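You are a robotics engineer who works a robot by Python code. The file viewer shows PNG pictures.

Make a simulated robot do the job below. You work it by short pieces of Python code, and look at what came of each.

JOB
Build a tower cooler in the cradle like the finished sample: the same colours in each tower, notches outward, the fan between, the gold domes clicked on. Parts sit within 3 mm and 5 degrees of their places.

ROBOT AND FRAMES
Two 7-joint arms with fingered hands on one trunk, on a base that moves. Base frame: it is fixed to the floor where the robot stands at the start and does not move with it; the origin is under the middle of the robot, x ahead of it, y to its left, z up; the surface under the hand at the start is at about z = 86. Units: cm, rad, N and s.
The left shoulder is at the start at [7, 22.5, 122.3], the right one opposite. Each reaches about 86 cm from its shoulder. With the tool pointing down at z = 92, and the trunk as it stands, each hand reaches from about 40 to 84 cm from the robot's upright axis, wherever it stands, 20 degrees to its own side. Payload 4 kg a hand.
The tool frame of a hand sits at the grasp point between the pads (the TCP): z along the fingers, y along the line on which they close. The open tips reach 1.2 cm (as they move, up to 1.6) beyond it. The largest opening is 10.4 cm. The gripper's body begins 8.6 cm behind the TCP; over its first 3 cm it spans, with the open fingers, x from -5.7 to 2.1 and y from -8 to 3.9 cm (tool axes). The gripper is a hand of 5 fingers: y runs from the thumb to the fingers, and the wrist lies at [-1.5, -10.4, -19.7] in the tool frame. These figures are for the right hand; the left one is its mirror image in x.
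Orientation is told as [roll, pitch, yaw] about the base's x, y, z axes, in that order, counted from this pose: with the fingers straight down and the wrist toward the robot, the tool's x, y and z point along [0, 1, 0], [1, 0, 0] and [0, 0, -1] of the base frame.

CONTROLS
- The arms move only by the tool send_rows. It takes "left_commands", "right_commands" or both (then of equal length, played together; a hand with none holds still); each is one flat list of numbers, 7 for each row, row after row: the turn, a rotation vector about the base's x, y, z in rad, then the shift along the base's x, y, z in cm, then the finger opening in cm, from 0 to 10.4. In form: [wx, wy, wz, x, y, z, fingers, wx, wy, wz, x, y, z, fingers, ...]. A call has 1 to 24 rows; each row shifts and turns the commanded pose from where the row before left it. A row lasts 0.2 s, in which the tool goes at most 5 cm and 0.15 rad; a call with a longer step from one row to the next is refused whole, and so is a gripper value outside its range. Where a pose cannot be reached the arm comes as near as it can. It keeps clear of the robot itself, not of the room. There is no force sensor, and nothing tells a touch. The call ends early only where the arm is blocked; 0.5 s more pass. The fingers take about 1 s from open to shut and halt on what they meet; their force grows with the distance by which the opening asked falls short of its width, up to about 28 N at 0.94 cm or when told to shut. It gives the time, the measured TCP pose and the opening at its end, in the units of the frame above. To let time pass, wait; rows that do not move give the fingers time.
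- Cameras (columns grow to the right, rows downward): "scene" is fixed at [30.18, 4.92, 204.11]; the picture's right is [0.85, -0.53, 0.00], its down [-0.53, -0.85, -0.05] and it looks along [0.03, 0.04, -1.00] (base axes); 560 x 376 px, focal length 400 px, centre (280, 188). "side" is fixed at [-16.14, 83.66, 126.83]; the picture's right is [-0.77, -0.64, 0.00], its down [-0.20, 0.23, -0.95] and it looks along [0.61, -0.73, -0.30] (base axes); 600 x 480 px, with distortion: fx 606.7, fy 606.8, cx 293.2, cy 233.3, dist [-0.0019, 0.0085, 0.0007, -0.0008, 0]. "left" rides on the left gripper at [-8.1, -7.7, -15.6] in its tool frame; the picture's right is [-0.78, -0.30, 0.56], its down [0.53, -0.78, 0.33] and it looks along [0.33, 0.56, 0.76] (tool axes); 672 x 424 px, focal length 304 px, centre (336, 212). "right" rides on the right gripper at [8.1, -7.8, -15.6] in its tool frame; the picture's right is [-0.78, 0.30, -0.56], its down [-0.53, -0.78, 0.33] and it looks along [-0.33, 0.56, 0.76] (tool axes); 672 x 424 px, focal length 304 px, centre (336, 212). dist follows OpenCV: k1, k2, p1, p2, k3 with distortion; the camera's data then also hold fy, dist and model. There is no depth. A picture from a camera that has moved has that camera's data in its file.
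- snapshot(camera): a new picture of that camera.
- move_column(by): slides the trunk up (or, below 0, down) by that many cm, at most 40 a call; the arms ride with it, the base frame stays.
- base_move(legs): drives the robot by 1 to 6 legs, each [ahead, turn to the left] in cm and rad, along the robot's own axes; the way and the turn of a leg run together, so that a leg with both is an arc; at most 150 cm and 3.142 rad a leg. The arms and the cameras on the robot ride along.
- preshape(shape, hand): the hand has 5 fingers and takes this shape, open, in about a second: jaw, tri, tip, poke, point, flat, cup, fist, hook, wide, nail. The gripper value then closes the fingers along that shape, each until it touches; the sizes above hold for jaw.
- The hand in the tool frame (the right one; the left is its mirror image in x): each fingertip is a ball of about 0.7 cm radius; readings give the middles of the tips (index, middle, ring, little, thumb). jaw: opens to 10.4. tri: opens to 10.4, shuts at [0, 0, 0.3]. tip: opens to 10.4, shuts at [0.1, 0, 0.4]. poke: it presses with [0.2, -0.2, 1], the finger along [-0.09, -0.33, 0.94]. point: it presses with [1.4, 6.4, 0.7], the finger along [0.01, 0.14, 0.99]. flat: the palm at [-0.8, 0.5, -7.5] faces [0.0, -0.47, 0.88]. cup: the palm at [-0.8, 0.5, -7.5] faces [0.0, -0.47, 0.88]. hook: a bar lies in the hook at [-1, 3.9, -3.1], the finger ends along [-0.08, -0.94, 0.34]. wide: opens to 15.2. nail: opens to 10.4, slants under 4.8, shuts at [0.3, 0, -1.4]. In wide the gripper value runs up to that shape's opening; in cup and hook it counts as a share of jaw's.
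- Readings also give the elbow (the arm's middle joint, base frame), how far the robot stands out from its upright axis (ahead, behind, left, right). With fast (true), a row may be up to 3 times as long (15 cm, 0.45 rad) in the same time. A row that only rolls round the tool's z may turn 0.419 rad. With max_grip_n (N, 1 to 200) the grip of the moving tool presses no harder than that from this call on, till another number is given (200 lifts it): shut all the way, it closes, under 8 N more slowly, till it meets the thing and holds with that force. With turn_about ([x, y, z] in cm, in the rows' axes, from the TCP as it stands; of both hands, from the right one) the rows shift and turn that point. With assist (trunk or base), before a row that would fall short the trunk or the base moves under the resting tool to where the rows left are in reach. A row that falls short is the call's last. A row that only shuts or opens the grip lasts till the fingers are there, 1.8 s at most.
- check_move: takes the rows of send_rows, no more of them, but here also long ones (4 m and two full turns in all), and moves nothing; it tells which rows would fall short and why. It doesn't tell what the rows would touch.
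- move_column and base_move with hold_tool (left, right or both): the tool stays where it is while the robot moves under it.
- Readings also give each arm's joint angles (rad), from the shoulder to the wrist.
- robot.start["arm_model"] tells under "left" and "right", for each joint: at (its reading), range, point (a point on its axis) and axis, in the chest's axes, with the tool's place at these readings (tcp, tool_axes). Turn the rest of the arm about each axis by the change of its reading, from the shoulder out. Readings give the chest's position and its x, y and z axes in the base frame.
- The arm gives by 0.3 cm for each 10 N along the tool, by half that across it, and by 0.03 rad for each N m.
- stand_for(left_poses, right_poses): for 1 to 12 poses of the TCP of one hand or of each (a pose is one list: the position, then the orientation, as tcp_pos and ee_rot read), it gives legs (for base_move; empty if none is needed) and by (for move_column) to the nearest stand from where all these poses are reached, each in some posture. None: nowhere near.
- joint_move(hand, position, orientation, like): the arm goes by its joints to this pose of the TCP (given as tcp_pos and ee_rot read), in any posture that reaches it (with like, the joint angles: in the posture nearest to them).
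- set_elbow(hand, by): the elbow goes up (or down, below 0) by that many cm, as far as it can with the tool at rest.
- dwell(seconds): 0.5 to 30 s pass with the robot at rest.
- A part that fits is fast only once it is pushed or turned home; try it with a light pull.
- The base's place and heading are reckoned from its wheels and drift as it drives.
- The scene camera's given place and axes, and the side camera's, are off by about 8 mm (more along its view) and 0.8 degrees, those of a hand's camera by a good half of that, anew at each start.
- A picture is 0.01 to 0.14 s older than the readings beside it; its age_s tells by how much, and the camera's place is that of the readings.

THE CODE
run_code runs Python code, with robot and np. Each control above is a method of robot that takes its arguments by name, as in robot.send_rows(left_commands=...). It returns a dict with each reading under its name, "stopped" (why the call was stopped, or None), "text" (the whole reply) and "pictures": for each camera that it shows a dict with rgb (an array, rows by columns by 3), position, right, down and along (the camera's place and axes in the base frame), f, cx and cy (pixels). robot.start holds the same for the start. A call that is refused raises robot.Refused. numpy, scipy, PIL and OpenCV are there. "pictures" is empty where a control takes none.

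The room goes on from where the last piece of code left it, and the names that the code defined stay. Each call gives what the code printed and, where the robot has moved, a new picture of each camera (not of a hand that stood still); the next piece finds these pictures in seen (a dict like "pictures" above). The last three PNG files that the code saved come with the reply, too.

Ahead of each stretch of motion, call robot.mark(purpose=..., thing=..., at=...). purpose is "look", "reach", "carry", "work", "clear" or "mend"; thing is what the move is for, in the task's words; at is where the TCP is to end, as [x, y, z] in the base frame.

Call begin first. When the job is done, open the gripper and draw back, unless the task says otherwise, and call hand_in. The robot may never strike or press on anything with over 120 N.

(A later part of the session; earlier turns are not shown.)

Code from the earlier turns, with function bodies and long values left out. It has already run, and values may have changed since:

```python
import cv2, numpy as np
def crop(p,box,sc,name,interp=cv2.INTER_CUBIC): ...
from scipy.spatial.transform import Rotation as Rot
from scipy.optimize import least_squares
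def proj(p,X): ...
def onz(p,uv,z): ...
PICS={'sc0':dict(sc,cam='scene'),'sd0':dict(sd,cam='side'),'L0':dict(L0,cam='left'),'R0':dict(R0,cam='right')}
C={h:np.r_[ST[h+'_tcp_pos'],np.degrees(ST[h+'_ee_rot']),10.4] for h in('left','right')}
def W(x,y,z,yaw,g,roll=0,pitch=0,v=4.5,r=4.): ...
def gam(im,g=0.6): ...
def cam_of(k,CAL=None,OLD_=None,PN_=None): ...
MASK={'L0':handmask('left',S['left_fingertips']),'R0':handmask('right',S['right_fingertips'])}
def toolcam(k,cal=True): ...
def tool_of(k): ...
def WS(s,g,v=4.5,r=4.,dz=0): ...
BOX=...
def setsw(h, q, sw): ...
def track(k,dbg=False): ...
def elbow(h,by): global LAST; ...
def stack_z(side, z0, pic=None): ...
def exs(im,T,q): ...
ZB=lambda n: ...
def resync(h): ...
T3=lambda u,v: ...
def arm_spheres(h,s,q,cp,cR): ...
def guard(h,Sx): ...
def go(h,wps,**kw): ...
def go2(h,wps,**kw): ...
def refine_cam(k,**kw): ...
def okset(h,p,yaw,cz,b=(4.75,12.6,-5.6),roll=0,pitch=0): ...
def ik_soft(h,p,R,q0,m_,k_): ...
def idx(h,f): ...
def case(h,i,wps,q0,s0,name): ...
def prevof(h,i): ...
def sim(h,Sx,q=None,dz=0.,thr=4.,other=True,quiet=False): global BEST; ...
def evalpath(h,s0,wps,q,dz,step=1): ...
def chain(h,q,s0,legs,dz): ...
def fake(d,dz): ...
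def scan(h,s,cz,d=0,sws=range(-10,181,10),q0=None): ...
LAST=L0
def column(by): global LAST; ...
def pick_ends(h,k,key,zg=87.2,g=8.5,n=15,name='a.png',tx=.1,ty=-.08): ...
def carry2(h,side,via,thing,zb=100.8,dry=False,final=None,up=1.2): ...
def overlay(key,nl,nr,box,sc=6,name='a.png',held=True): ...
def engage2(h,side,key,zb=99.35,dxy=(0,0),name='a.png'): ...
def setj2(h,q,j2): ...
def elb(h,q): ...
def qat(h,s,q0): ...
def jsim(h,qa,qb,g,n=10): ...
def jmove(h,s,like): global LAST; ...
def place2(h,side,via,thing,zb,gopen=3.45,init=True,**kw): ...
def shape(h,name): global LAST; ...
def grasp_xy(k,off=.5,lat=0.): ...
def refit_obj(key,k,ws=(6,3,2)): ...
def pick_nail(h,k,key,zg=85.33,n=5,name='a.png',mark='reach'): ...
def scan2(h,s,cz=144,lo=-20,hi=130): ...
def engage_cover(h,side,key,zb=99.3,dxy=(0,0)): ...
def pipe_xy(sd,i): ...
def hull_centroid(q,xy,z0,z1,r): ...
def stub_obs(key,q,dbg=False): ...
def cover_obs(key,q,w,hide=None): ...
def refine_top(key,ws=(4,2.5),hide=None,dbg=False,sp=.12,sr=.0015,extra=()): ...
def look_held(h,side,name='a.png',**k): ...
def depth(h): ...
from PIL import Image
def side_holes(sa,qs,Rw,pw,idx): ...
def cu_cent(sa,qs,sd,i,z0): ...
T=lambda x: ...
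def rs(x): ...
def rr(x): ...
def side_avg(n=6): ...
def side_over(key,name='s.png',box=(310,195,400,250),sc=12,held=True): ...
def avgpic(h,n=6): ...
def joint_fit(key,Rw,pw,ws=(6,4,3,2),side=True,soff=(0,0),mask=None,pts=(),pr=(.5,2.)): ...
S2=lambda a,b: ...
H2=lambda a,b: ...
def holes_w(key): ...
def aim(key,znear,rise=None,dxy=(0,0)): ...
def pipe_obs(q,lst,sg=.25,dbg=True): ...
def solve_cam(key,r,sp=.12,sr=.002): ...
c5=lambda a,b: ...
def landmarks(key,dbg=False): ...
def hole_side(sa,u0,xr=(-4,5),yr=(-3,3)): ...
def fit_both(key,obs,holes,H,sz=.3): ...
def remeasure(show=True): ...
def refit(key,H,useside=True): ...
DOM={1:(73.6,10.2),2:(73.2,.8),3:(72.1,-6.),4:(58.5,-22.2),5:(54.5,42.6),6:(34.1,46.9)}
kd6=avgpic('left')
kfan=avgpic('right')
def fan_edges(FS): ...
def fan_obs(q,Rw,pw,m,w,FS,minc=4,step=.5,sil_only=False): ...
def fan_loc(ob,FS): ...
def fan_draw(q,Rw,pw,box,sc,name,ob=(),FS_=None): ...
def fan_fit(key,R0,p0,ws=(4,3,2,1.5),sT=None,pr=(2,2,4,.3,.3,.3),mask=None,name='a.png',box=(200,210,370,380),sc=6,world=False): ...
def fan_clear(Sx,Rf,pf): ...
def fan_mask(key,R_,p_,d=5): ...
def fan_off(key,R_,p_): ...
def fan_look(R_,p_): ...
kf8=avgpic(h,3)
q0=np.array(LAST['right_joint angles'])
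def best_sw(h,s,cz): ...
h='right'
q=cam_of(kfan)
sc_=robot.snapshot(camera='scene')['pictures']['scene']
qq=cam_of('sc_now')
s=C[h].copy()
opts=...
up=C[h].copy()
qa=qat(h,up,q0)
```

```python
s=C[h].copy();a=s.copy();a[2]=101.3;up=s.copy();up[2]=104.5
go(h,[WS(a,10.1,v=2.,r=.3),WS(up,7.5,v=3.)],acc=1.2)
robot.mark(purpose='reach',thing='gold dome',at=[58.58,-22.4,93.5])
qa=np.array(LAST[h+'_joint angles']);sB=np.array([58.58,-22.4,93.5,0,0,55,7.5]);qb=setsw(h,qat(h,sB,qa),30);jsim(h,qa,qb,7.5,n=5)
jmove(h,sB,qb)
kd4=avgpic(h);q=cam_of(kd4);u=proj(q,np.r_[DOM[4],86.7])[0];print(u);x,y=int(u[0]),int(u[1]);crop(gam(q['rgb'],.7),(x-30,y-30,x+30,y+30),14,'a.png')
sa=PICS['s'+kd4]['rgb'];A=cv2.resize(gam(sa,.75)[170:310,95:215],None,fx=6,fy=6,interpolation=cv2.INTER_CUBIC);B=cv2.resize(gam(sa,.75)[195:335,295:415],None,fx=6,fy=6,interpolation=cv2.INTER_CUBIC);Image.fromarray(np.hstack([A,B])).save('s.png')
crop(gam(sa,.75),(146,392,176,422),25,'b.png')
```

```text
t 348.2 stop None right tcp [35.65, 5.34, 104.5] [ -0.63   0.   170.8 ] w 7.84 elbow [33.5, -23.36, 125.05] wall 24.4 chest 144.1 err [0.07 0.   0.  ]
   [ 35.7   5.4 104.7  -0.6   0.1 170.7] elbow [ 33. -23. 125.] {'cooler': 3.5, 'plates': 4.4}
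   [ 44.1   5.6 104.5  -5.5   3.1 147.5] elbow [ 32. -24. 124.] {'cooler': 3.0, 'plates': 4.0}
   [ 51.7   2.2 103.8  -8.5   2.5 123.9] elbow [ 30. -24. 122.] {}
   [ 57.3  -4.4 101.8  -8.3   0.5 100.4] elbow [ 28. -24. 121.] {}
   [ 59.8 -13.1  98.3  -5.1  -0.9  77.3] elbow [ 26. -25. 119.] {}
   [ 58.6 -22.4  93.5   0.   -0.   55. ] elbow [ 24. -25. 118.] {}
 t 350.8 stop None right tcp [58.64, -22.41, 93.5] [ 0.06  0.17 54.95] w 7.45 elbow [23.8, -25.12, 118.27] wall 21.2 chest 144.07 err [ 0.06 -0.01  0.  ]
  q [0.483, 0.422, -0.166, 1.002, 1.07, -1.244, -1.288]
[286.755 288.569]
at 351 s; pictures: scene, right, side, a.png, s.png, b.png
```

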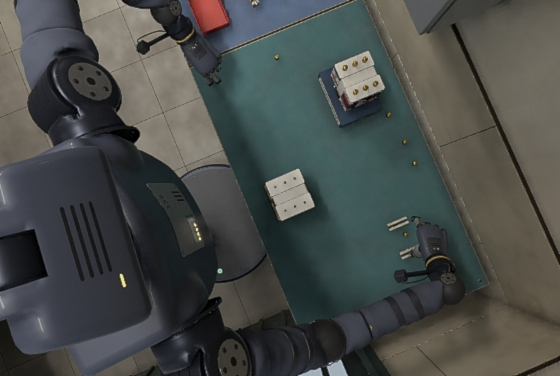

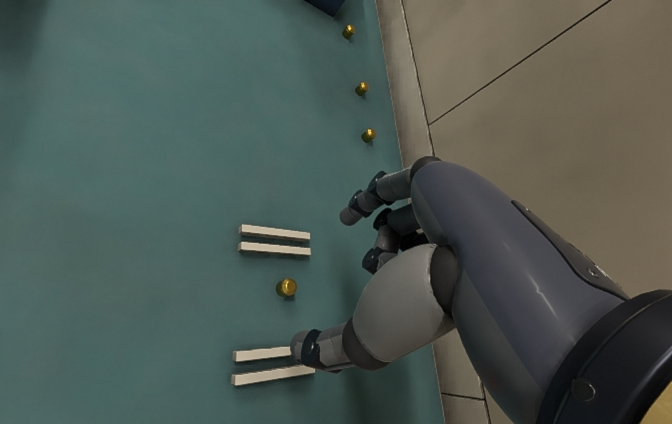

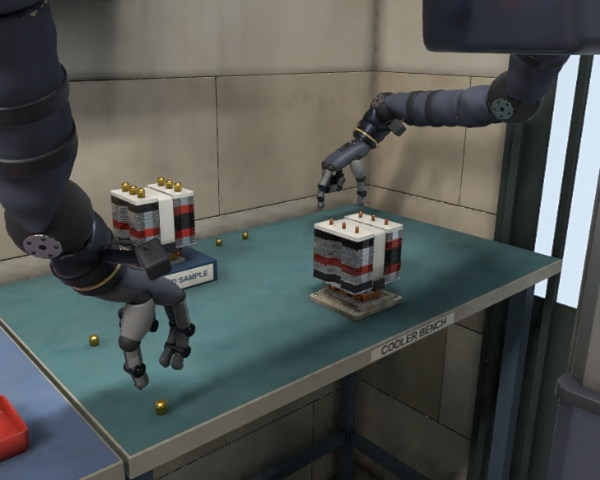

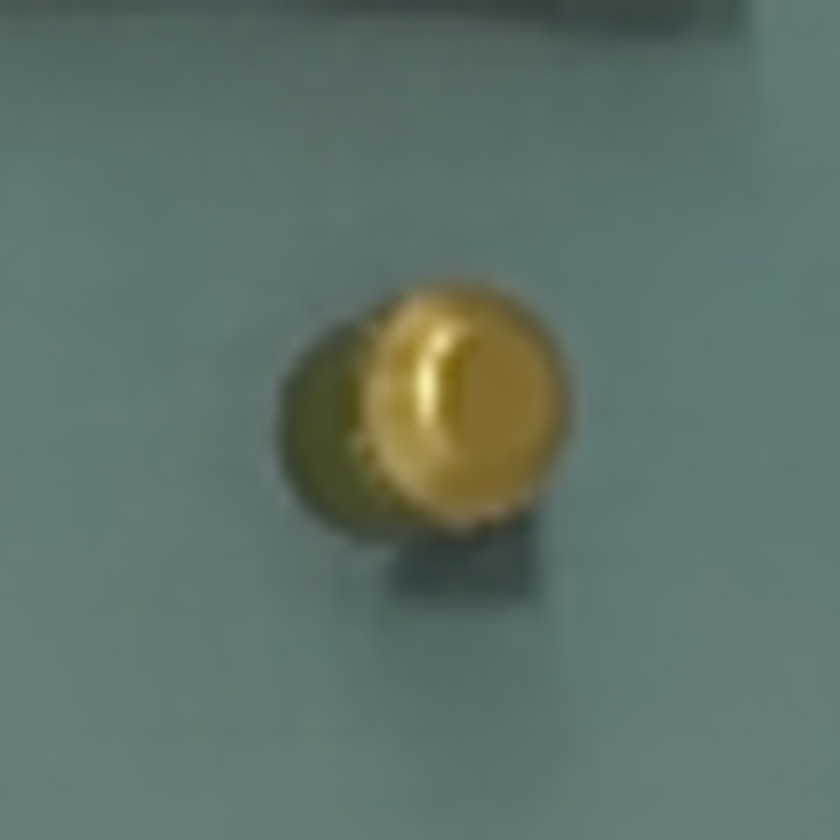

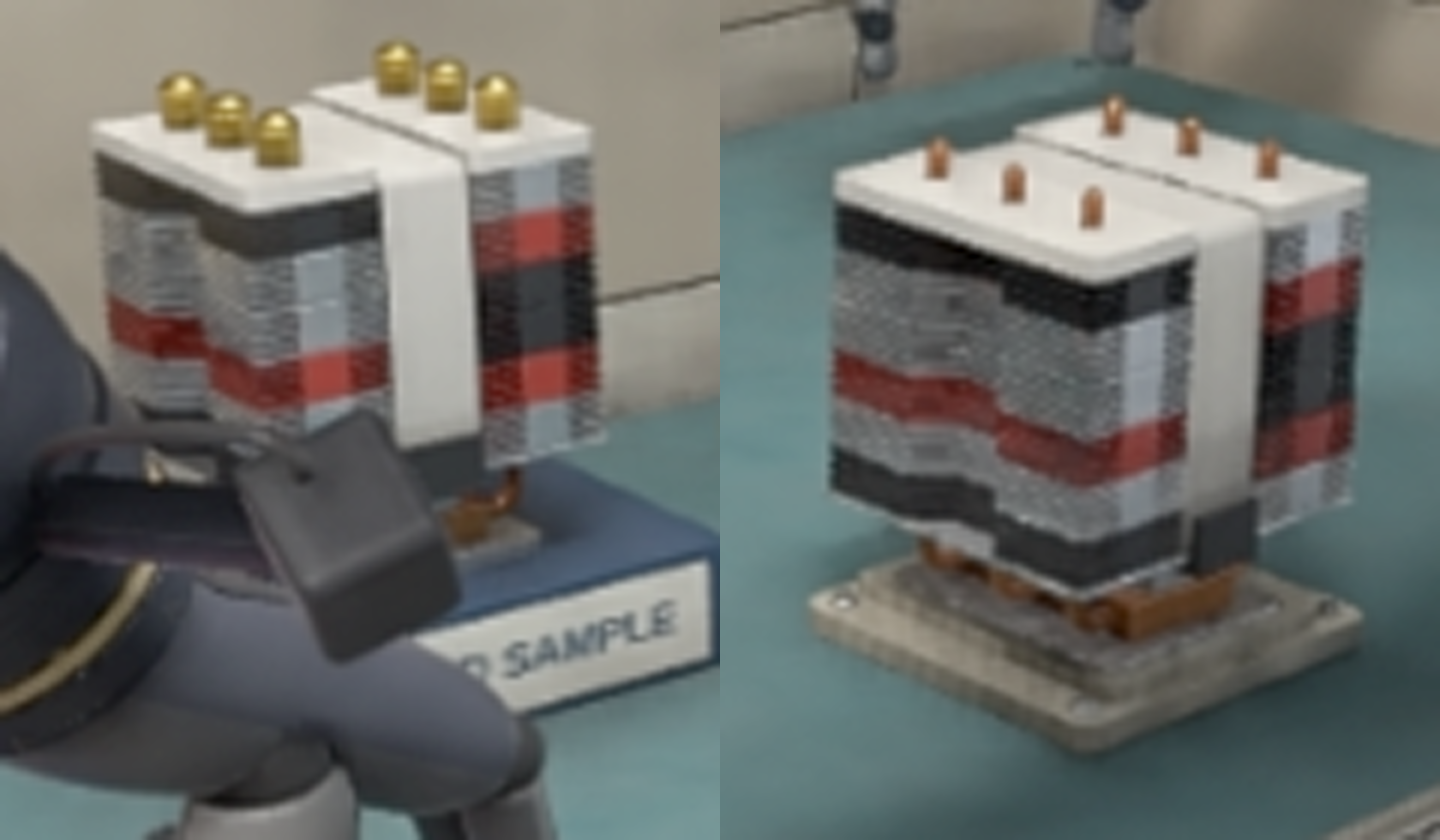

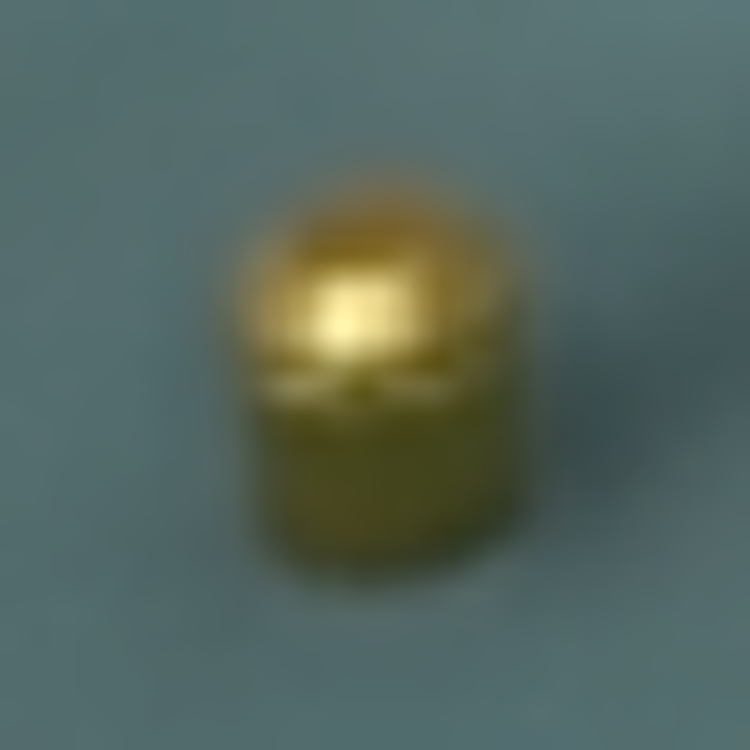

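```python
DS=np.array([.68,.95,1.5,.3])  # radius, cylinder height, full height, flat radius
def dome_pts(DS):
    r0,h1,H,rf=DS;a=np.linspace(0,2*np.pi,36,endpoint=False);prof=[(r0,0),(r0,h1)]+[(rf+(r0-rf)*np.cos(e),h1+(H-h1)*np.sin(e)) for e in(.4,.8,1.2,1.57)]
    return np.concatenate([np.c_[r*np.cos(a),r*np.sin(a),np.full(36,z)] for r,z in prof])
def dome_hull(q,R_,p_,DS_=None):
    U=proj(q,p_+dome_pts(DS if DS_ is None else DS_)@R_.T);return U
def support(U,N): return (U@N.T).max(0)
def goldness(rgb):
    im=rgb.astype(float);return (im[...,0]+im[...,1]-2*im[...,2])/(im.sum(2)+30)
from scipy.ndimage import map_coordinates
def dome_find(q,u,rad=14):
    G=goldness(q['rgb']);x,y=int(u[0]),int(u[1]);m=np.zeros(G.shape,np.uint8);m[max(0,y-rad):y+rad,max(0,x-rad):x+rad]=1
    n,lab,st,ce=cv2.connectedComponentsWithStats(((G>.2)&(m>0)).astype(np.uint8));j=1+np.argmax(st[1:,4]);return ce[j]+.5,st[j,4]
def dome_obs(q,R_,p_,w,DS_=None,m=None,nn=40):
    U=dome_hull(q,R_,p_,DS_);ang=np.linspace(0,2*np.pi,nn,endpoint=False);N=np.c_[np.cos(ang),np.sin(ang)];P_=U[(U@N.T).argmax(0)];out=[];im=q['rgb'].astype(float);G=goldness(q['rgb'])
    ts=np.arange(-w-1.5,w+1.51,.1)
    for n_,u in zip(N,P_):
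        if m is not None and m[int(u[1]),int(u[0])]: continue
        xy=u+ts[:,None]*n_-.5;v=map_coordinates(G,[xy[:,1],xy[:,0]],order=1);hi,lo=v[:8].mean(),v[-8:].mean()
        if hi-lo<.12: continue
        c=np.where((v[:-1]>(hi+lo)/2)&(v[1:]<=(hi+lo)/2))[0]
        if len(c): out.append((n_,(u+ts[c[np.argmin(np.abs(ts[c]))]]*n_)@n_))
    return out
def dome_on_table(key,xy,z=85.93,free=False,rad=16):
    q=cam_of(key);u,A=dome_find(q,proj(q,np.r_[xy,z+.75])[0],rad);x=np.r_[onz(q,u,z+.72)[:2],DS[:3]];I=np.eye(3)
    for w in(2,1.5):
        D_=np.r_[x[2:],DS[3]];ob=dome_obs(q,I,np.r_[x[:2],z],w,D_);N=np.array([o[0] for o in ob]);d=np.array([o[1] for o in ob])
        f=lambda x:np.r_[(support(dome_hull(q,I,np.r_[x[:2],z],np.r_[x[2:],DS[3]]),N)-d)/.3,(x[2:]-DS[:3])/(.3 if free else 1e-4)]
        x=least_squares(f,x,loss='soft_l1').x
    print('  dome',key,x.round(3),len(ob),'res %.2f'%np.median(np.abs(f(x)[:len(ob)])));return x[:2]
for k_,i in((kd4,4),(kfan,4),(kd6,6),('s'+kd4,6),('s'+kd4,5),(kd4,1),(kd4,2),(kd4,3)): dome_on_table(k_,DOM[i],free=True,rad=12 if k_[0]=='s' or i<4 else 18)
```

```text
dome R127 [ 58.698 -22.299   0.608   1.041   1.158] 40 res 0.57
  dome R119 [ 58.648 -22.348   0.576   1.175   1.261] 40 res 0.58
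  dome L118 [34.725 46.425  0.616  0.962  1.084] 40 res 0.42
  dome sR127 [34.744 46.559  0.554  1.165  1.34 ] 40 res 0.26
  dome sR127 [54.989 42.17   0.513  1.193  1.328] 40 res 0.24
  dome R127 [73.81  10.015  0.544  1.215  1.379] 40 res 0.86
  dome R127 [73.478  0.661  0.556  1.143  1.289] 40 res 0.42
  dome R127 [72.495 -6.302  0.571  1.137  1.18 ] 40 res 0.55
at 351 s; pictures: none, as the robot has not moved
```

```python
def dome_obs(q,R_,p_,w,DS_=None,m=None,nn=40):
    U=dome_hull(q,R_,p_,DS_);ang=np.linspace(0,2*np.pi,nn,endpoint=False);N=np.c_[np.cos(ang),np.sin(ang)];P_=U[(U@N.T).argmax(0)];out=[];im=q['rgb'].astype(float)
    G=(im[...,0]*.5+im[...,1]*.5-im[...,2]);ts=np.arange(-w-2,w+2.01,.1)
    for n_,u in zip(N,P_):
        if m is not None and m[int(u[1]),int(u[0])]: continue
        xy=u+ts[:,None]*n_-.5;v=map_coordinates(G,[xy[:,1],xy[:,0]],order=3,prefilter=False);gr=-(v[14:]-v[:-14]);j=np.argmax(gr)
        if gr[j]<5 or j in(0,len(gr)-1): continue
        out.append((n_,(u+ts[j+7]*n_)@n_,u+ts[j+7]*n_))
    return out
def dome_draw(q,R_,p_,ob=(),rad=24,sc=14,DS_=None):
    u=proj(q,p_+R_[:,2]*.75)[0];x0,y0=int(u[0])-rad,int(u[1])-rad;im=cv2.resize(gam(q['rgb'],.7)[y0:y0+2*rad,x0:x0+2*rad],None,fx=sc,fy=sc,interpolation=cv2.INTER_CUBIC);Tt=lambda uv:((np.array(uv)-[x0,y0])*sc).astype(np.int32)
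    U=dome_hull(q,R_,p_,DS_);cv2.polylines(im,[Tt(cv2.convexHull(U.astype(np.float32))[:,0])],True,(0,255,255),1);cv2.polylines(im,[Tt(U[36:72])],True,(255,0,255),1);cv2.polylines(im,[Tt(U[-36:])],True,(255,0,255),1)
    for o in ob: cv2.circle(im,tuple(int(v) for v in Tt(o[2])),2,(255,0,0),-1)
    return im
def dome_on_table(key,xy,z=85.93,free=False,rad=16,draw=False):
    q=cam_of(key);u,A=dome_find(q,proj(q,np.r_[xy,z+.75])[0],rad);x=np.r_[onz(q,u,z+.78)[:2],DS[:3]];I=np.eye(3)
    for w in(2,1.5,1.2):
        D_=np.r_[x[2:],DS[3]];ob=dome_obs(q,I,np.r_[x[:2],z],w,D_);N=np.array([o[0] for o in ob]);d=np.array([o[1] for o in ob])
        f=lambda x:np.r_[(support(dome_hull(q,I,np.r_[x[:2],z],np.r_[x[2:],DS[3]]),N)-d)/.3,(x[2:]-DS[:3])/(.3 if free else 1e-4)]
        x=least_squares(f,x,loss='soft_l1').x
    print('  dome',key,x.round(3),len(ob),'res %.2f'%np.median(np.abs(f(x)[:len(ob)])))
    return (x[:2],dome_draw(q,I,np.r_[x[:2],z],ob,rad=18,sc=14,DS_=np.r_[x[2:],DS[3]])) if draw else x[:2]
ims=[dome_on_table(k_,DOM[i],free=True,rad=18,draw=True)[1] for k_,i in((kd4,4),(kd6,6),('s'+kd4,6))];Image.fromarray(np.hstack(ims)).save('a.png')
```

```text
  dome R127 [ 58.68  -22.309   0.626   1.015   1.147] 35 res 0.25
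  dome L118 [34.681 46.462  0.594  1.097  1.209] 40 res 0.40
  dome sR127 [34.71  46.564  0.574  0.942  1.385] 40 res 0.26
at 351 s; pictures: a.png
```

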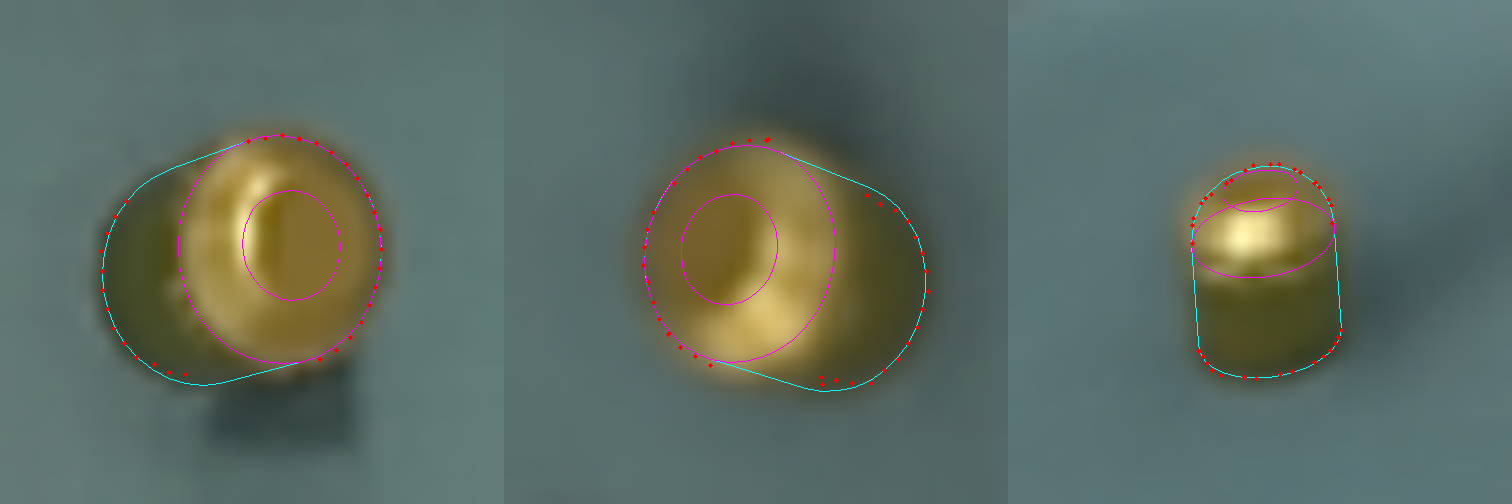

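```python
def dome_pts(DS):
    r0,h1,H,rf=DS;a=np.linspace(0,2*np.pi,36,endpoint=False);prof=[(r0,0),(r0,h1),(rf+(r0-rf)*.62,h1+(H-h1)*.52),(rf,H)]
    return np.concatenate([np.c_[r*np.cos(a),r*np.sin(a),np.full(36,z)] for r,z in prof])
DS=np.array([.615,.93,1.4,.27])
for k_,i in((kd4,4),(kd6,6),('s'+kd4,6)): dome_on_table(k_,DOM[i],free=True,rad=18)
for i in(1,2,3): DOM[i]=tuple(dome_on_table(kd4,DOM[i],rad=12))
DOM[5]=tuple(dome_on_table('s'+kd4,DOM[5],rad=12))
h='right';xy=dome_on_table(kd4,DOM[4],rad=18);RT,pT=tool_of(kd4);print(pT-C[h][:3])
PINCH={'right':np.array([.07,0,0]),'left':np.array([-.05,0,0])}
def grasp_pose(h,key,xy,z=87.02):
    RT,pT=tool_of(key);s=PICS[key]['cmd'].copy();s[:3]+=np.r_[xy,z]-RT@PINCH[h]-pT;return s
s=grasp_pose(h,kd4,xy);print(s)
robot.mark(purpose='reach',thing='gold dome',at=[float(v) for v in s[:3]])
go(h,[WS(s,3.0,v=3.5,dz=3.,r=.8),WS(s,2.8,v=1.2,dz=.8,r=.3),WS(s,2.8,v=.5)],acc=1.)
print(LAST[h+'_fingertips'])
k1=avgpic(h,3);xy1=dome_on_table(k1,xy,rad=14);RT,pT=tool_of(k1);print(pT,RT.T@(np.r_[xy1,85.93]-pT));crop(gam(PICS[k1]['rgb'],.7),(280,200,400,340),7,'a.png')
```

```text
dome R127 [ 58.684 -22.309   0.627   1.004   1.4  ] 35 res 0.30
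  dome L118 [34.681 46.462  0.594  1.1    1.4  ] 40 res 0.41
  dome sR127 [34.707 46.564  0.571  1.097  1.456] 40 res 0.22
  dome R127 [73.875 10.013  0.615  0.93   1.4  ] 40 res 1.00
  dome R127 [73.515  0.632  0.615  0.93   1.4  ] 40 res 0.99
  dome R127 [72.537 -6.332  0.615  0.93   1.4  ] 40 res 0.64
  dome sR127 [54.936 42.2    0.615  0.93   1.4  ] 40 res 1.01
  dome R127 [ 58.715 -22.305   0.615   0.93    1.4  ] 33 res 1.02
[-0.013  0.169 -0.048]
[ 58.786 -22.514  87.068   0.      0.     55.      7.5  ]
 t 352.7 stop None right tcp [58.87, -22.67, 87.21] [-0.06  0.06 55.12] w 2.7 elbow [27.18, -23.25, 118.87] wall 23.5 chest 143.97 err [ 0.08 -0.16  0.14]
[[-0.03, 1.8, 0.32], [-0.87, -0.41, -4.69], [-2.49, -0.69, -5.46], [-3.6, -0.84, -6.23], [0.0, -2.16, 0.36]]
  dome R128 [ 58.633 -22.46    0.615   0.93    1.4  ] 40 res 1.95
[ 58.828 -22.627  87.072] [0.253 0.027 1.142]
at 353 s; pictures: scene, right, side, a.png
```

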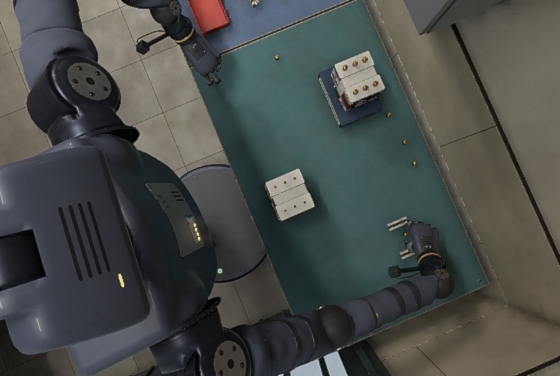

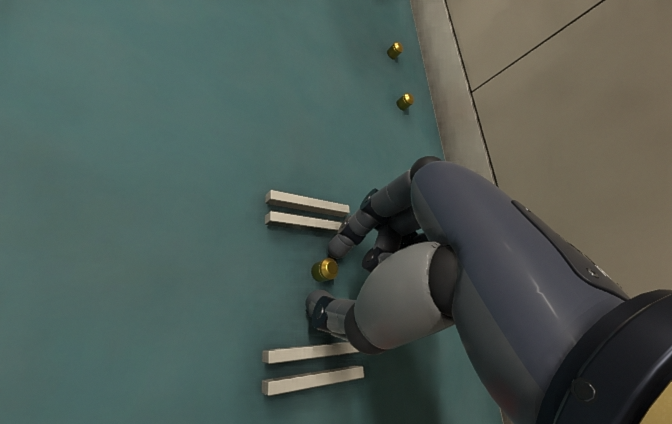

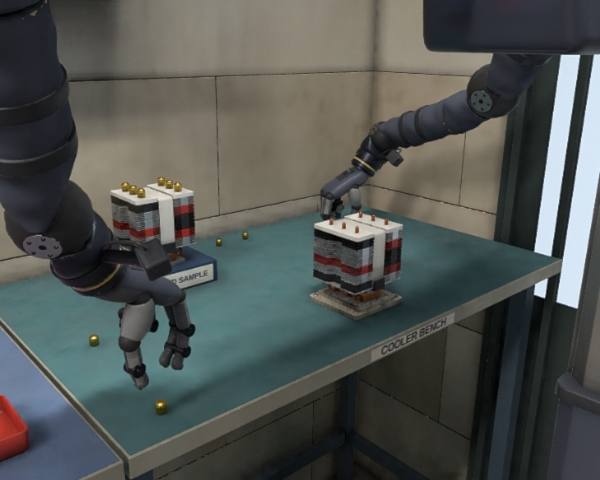

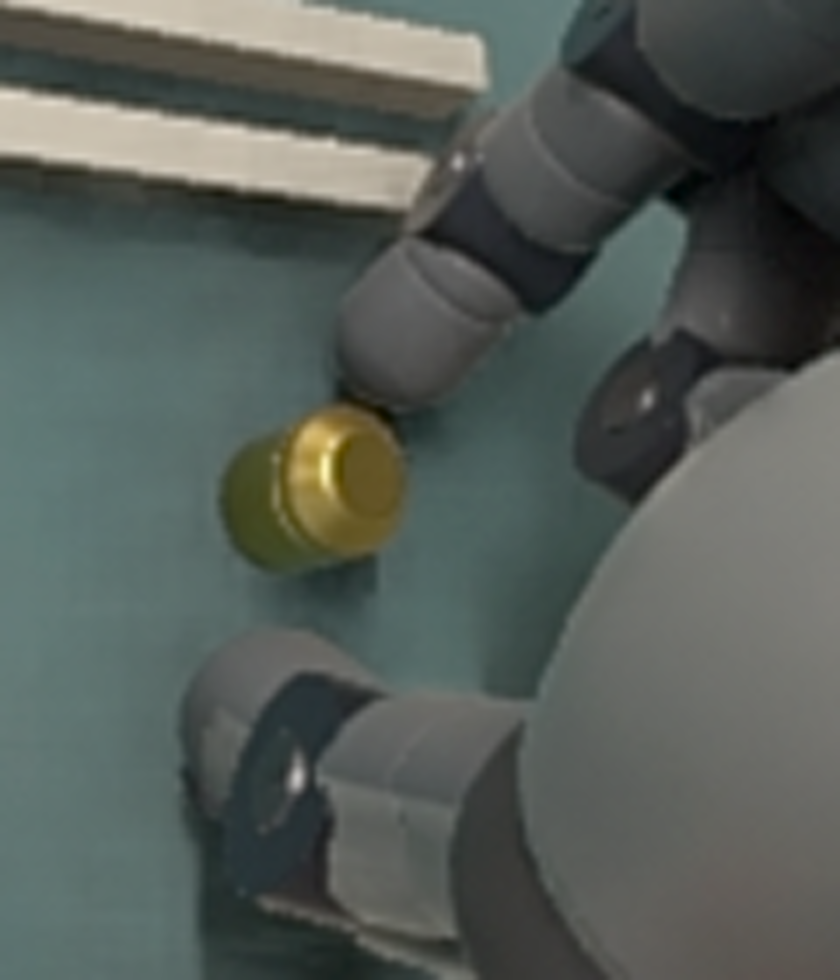

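```python
qh=toolcam(k1)
for nm,u_,rp in(('index',(338.7,247.9),10.7),('thumb',(319.5,304.0),13.6)):
    X=np.array(onz(qh,u_,.34));print(nm,X.round(2),'r',(rp*((X-qh['position'])@qh['along'])/304).round(2))
tp=np.array(LAST[h+'_fingertips'])[[0,4]];print(proj(qh,tp))
def dome_pts(DS):
    r0,h1,H,rf=DS;a=np.linspace(0,2*np.pi,36,endpoint=False);prof=[(r0,0),(r0,h1),(rf+(r0-rf)*.62,h1+(H-h1)*.6),(rf,H)]
    return np.concatenate([np.c_[r*np.cos(a),r*np.sin(a),np.full(36,z)] for r,z in prof])
DS=np.array([.62,1.05,1.4,.3])
xy1,im1=dome_on_table(k1,xy,free=True,rad=14,draw=True)
q=cam_of(k1);ims=[im1]
for D_ in([.63,1.05,1.35,.3],[.63,1.1,1.45,.3]): ims.append(dome_draw(q,np.eye(3),np.r_[xy1,85.93],rad=18,DS_=np.array(D_)))
Image.fromarray(np.hstack(ims)).save('a.png');print(RT.T@(np.r_[xy1,85.93]-pT))
```

```text
index [0.01 1.77 0.34] r 0.71
thumb [ 0.01 -2.15  0.34] r 0.8
[[339.516 247.784]
 [319.386 304.325]]
  dome R128 [ 58.577 -22.46    0.619   1.136   1.4  ] 40 res 0.35
[ 0.299 -0.005  1.142]
at 353 s; pictures: a.png
```

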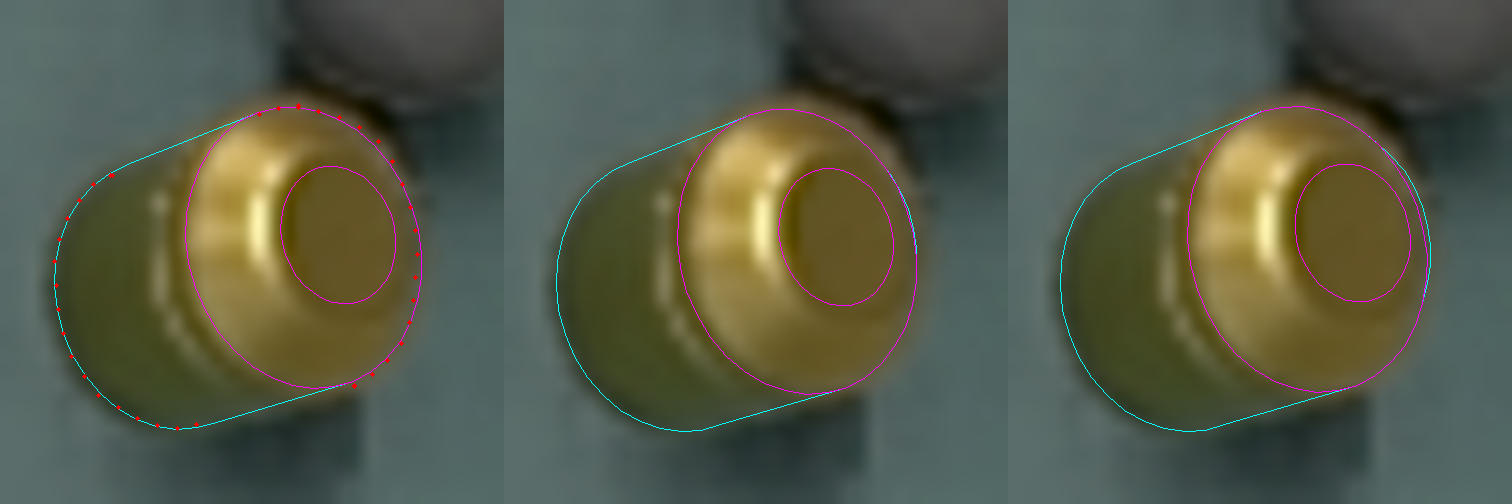

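```python
DS=np.array([.62,1.12,1.42,.3]);PINCH['right']=np.array([.02,-.12,0])
d=RT.T@(np.r_[xy1,85.93]-pT);s=C[h].copy();s[:3]+=RT@[d[0]-.02,d[1]+.1,0];s[2]+=.12
go2(h,[WS(s,2.8,v=.4)],tail=0.,n=14,acc=.7);print(LAST[h+'_fingertips'])
def tipmask(h,key,grow=1.5):
    qh=toolcam(key);m=MASK[key].copy()*0;tp=np.array(LAST[h+'_fingertips'])[[0,4]]
    for X,r,dirn in((tp[0],.70,np.array([0,.75,-.66])),(tp[1],.79,np.array([0,-.6,-.8]))):
        for t in np.linspace(0,2.5,12):
            Y=X+dirn*t;u=proj(qh,Y)[0];cv2.circle(m,(int(round(u[0]-.5)),int(round(u[1]-.5))),int(round(r*304/((Y-qh['position'])@qh['along'])*1.03+grow)),1,-1) if (dirn[1]<0 or False) else None
    return m
def dome_held(key,p0,R0=None,pr=(.3,.3,.06),ptilt=2.,ws=(3,2,1.5,1.2),show=True,m=None):
    h=PICS[key]['cam'];qh=toolcam(key);R0=np.diag([1.,-1,-1]) if R0 is None else R0;x=np.zeros(5);m=tipmask(h,key) if m is None else m
    Tf=lambda x:(lambda R_:(R_,p0+x[2:]+R0[:,2]*.85-R_[:,2]*.85))(Rot.from_rotvec([x[0],x[1],0]).as_matrix()@R0)
    for w in ws:
        ob=dome_obs(qh,*Tf(x),w,m=m);N=np.array([o[0] for o in ob]);d=np.array([o[1] for o in ob])
        f=lambda x:np.r_[(support(dome_hull(qh,*Tf(x)),N)-d)/.4*.6,x[:2]/np.radians(ptilt),x[2:]/pr]
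        x=least_squares(f,x,loss='soft_l1').x
    R_,p_=Tf(x);print('  dome held: n',len(ob),'res %.2f'%np.median(np.abs(f(x)[:len(ob)])),'bottom',p_.round(3),'up',R_[:,2].round(3))
    return R_,p_,dome_draw(qh,R_,p_,ob,rad=36,sc=10)
k2=avgpic(h,3);Rd,pd,im=dome_held(k2,np.array([.02,-.1,1.24]));Image.fromarray(im).save('a.png');print(tool_of(k2)[1])
```

```text
t 354.1 stop None right tcp [58.9, -22.25, 87.27] [-0.11 -0.17 55.06] w 1.71 elbow [26.56, -22.88, 118.7] wall 23.8 chest 143.9 err [0.29 0.03 0.08]
[[0.04, 1.84, 0.43], [-0.87, -0.41, -4.69], [-2.49, -0.69, -5.46], [-3.6, -0.84, -6.23], [-0.02, -1.49, 0.28]]
  dome held: n 32 res 0.63 bottom [-0.06   0.151  1.228] up [ 0.022  0.065 -0.998]
[ 58.734 -22.276  87.22 ]
at 354 s; pictures: scene, right, side, a.png
```

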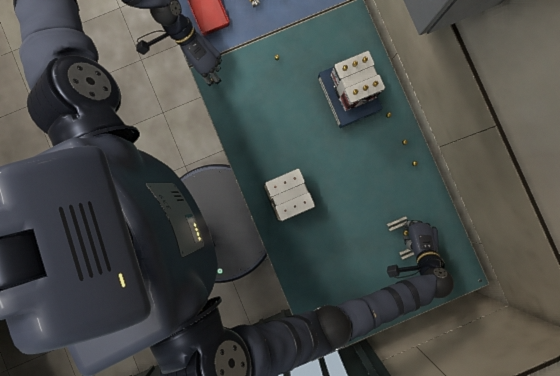

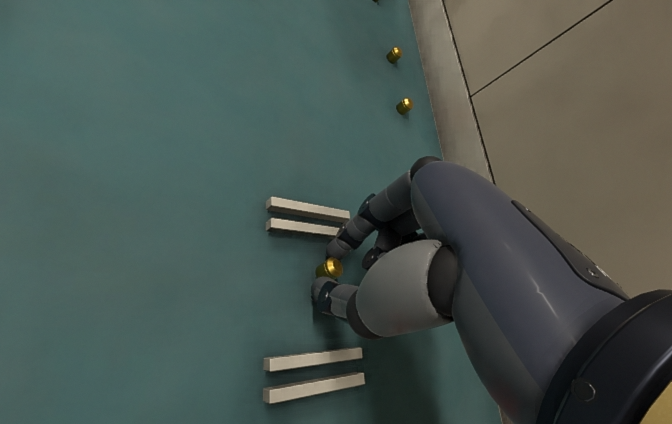

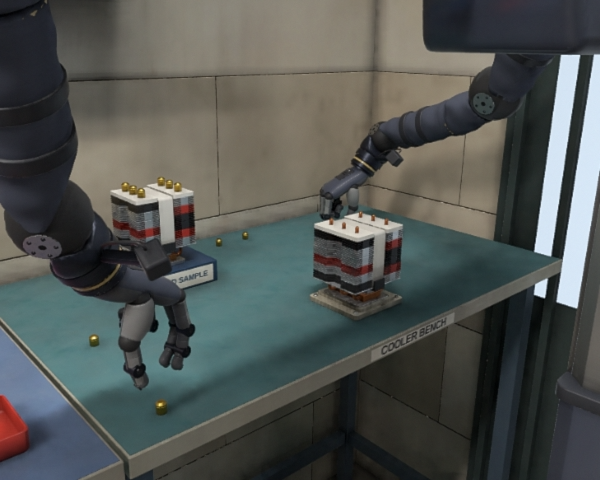

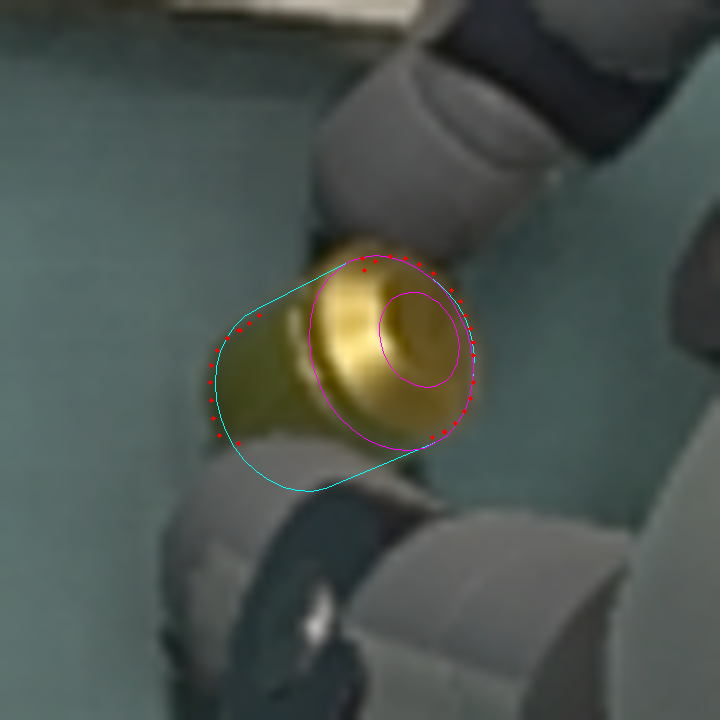

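```python
k2=avgpic(h,3); Rd,pd,im=dome_held(k2,np.array([.0,.1,1.24]),ptilt=6); Image.fromarray(im).save('a.png'); crop(gam(PICS[k2]['rgb'],.7),(280,200,400,340),7,'b.png')
```

```text
dome held: n 31 res 0.43 bottom [-0.044  0.074  1.223] up [-0.001  0.161 -0.987]
at 354 s; pictures: a.png, b.png
```

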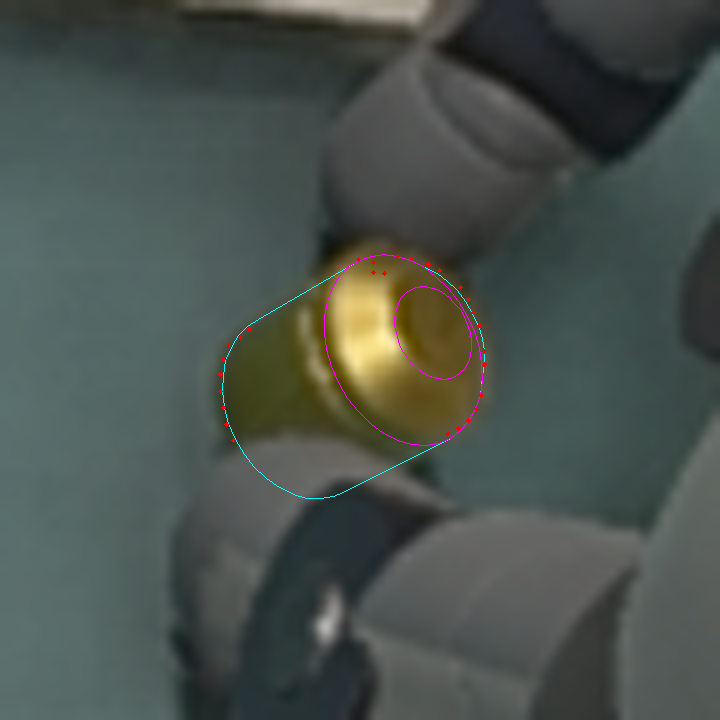

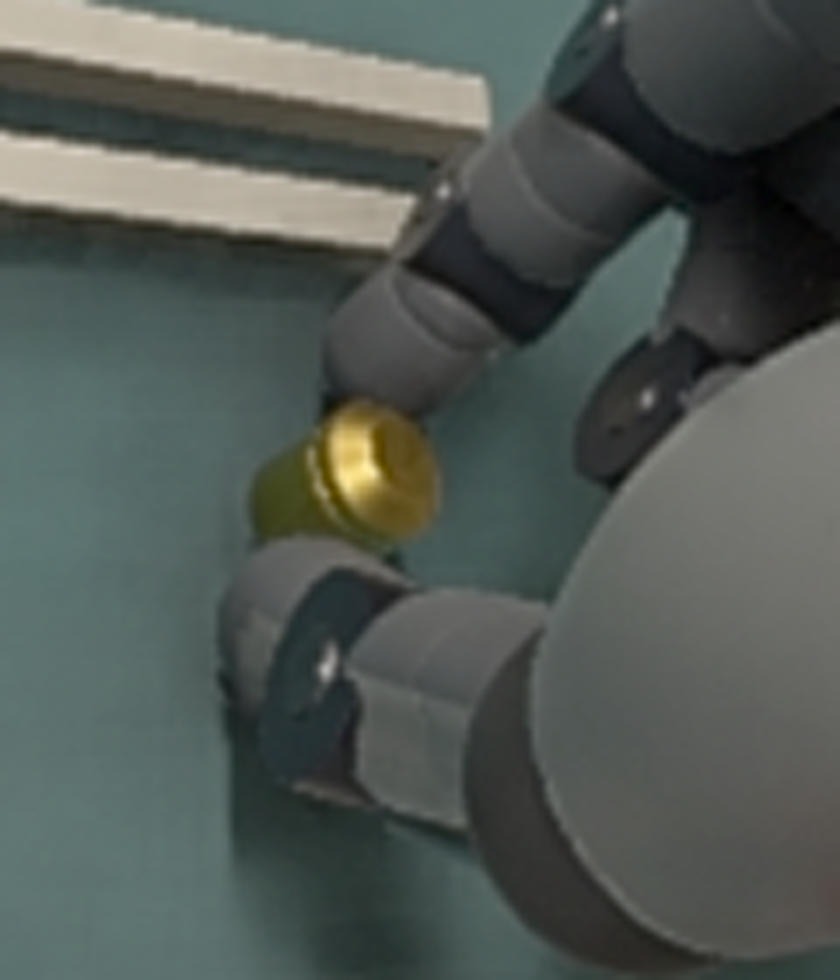

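```python
robot.mark(purpose='mend',thing='gold dome',at=[float(v) for v in C[h][:3]])
s=C[h].copy();s[2]+=.15
go(h,[WS(s,2.4,v=1.2)],acc=1.);print(LAST[h+'_fingertips'])
def balls(key):
    return np.array(LAST[PICS[key]['cam']+'_fingertips'])[[0,4]]
k1=avgpic(h,3);RT,pT=tool_of(k1);Rd,pd,im=dome_held(k1,np.array([.0,.1,pT[2]-85.93]),pr=(.4,.4,.03),ptilt=3);print(pT);Image.fromarray(im).save('a.png');crop(gam(PICS[k1]['rgb'],.7),(280,200,400,340),7,'b.png')
```

```text
t 356.3 stop None right tcp [58.48, -22.41, 87.28] [-0.06  0.06 55.18] w 2.43 elbow [25.99, -23.27, 118.53] wall 23.3 chest 143.9 err [-0.13 -0.13 -0.06]
[[0.03, 2.0, 0.44], [-0.82, -0.4, -4.73], [-2.49, -0.69, -5.46], [-3.78, -0.85, -6.2], [-0.06, -2.06, 0.32]]
  dome held: n 40 res 0.16 bottom [ 0.038 -0.004  1.232] up [-0.014 -0.008 -1.   ]
[ 58.475 -22.408  87.162]
at 356 s; pictures: scene, right, side, a.png, b.png
```

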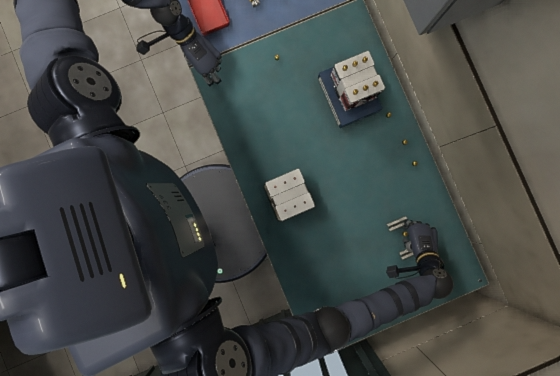

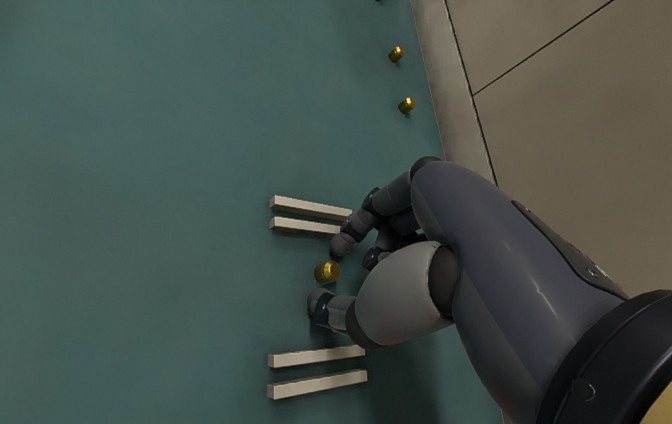

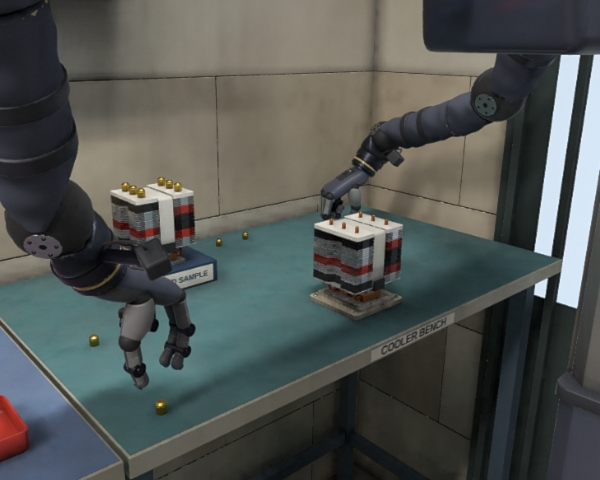

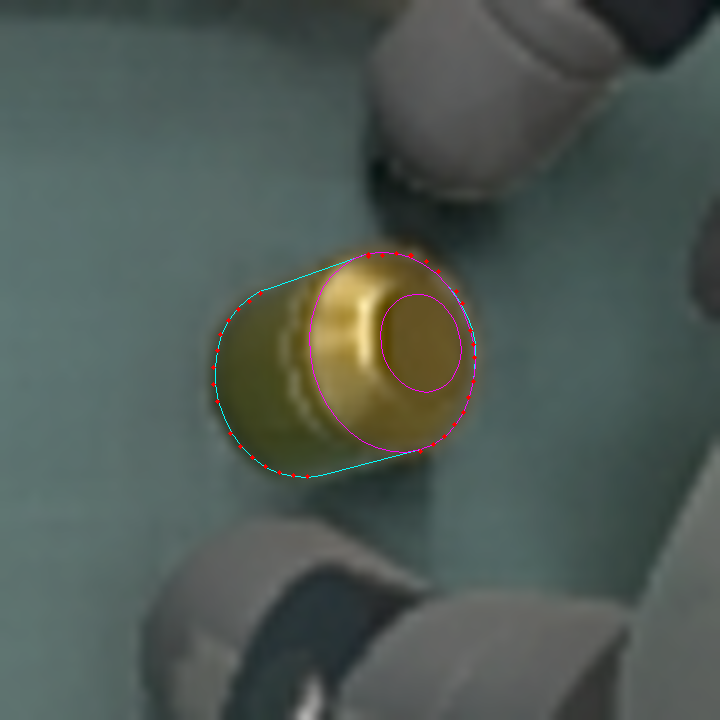

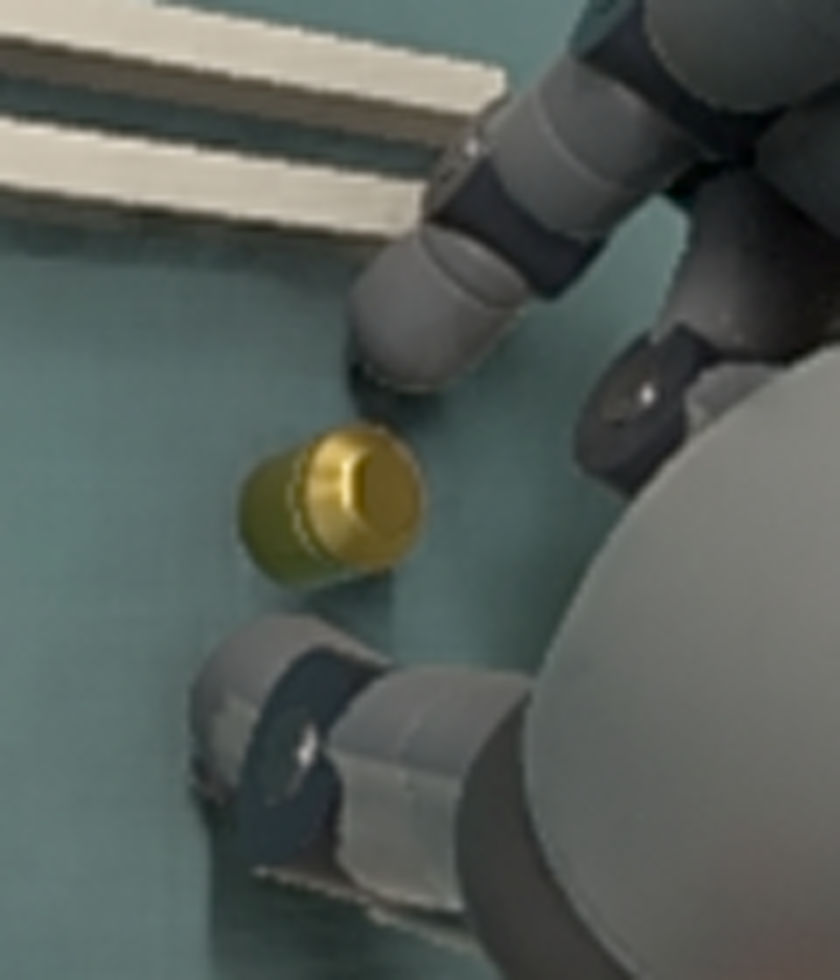

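```python
s=C[h].copy();s[2]+=.12;s[4]=-2.
go2(h,[WS(s,2.4,v=1.)],tail=0.,n=7,acc=1.);print(LAST[h+'_fingertips'])
import time
k2=avgpic(h,3);k2=avgpic(h,3);RT,pT=tool_of(k2);Rd,pd,im=dome_held(k2,np.array([.0,0,pT[2]-85.93]),R0=RT.T@np.diag([1.,1,1]),pr=(.4,.4,.03),ptilt=5);print(pT,'up in world',(RT@Rd)[:,2]);Image.fromarray(im).save('a.png')
```

```text
t 358.3 stop None right tcp [58.5, -22.26, 87.47] [ 0.   -1.89 55.  ] w 0.82 elbow [26.03, -23.24, 118.48] wall 23.4 chest 143.9 err [-0.11  0.02  0.01]
[[0.13, 1.21, 0.45], [-0.81, -0.36, -5.08], [-2.48, -0.72, -5.9], [-3.53, -0.85, -6.53], [0.05, -1.11, 0.3]]
  dome held: n 27 res 0.16 bottom [-0.022  0.029  1.421] up [-0.045  0.03  -0.999]
[ 58.562 -22.269  87.352] up in world [ 0.036 -0.029  0.999]
at 358 s; pictures: scene, right, side, a.png
```

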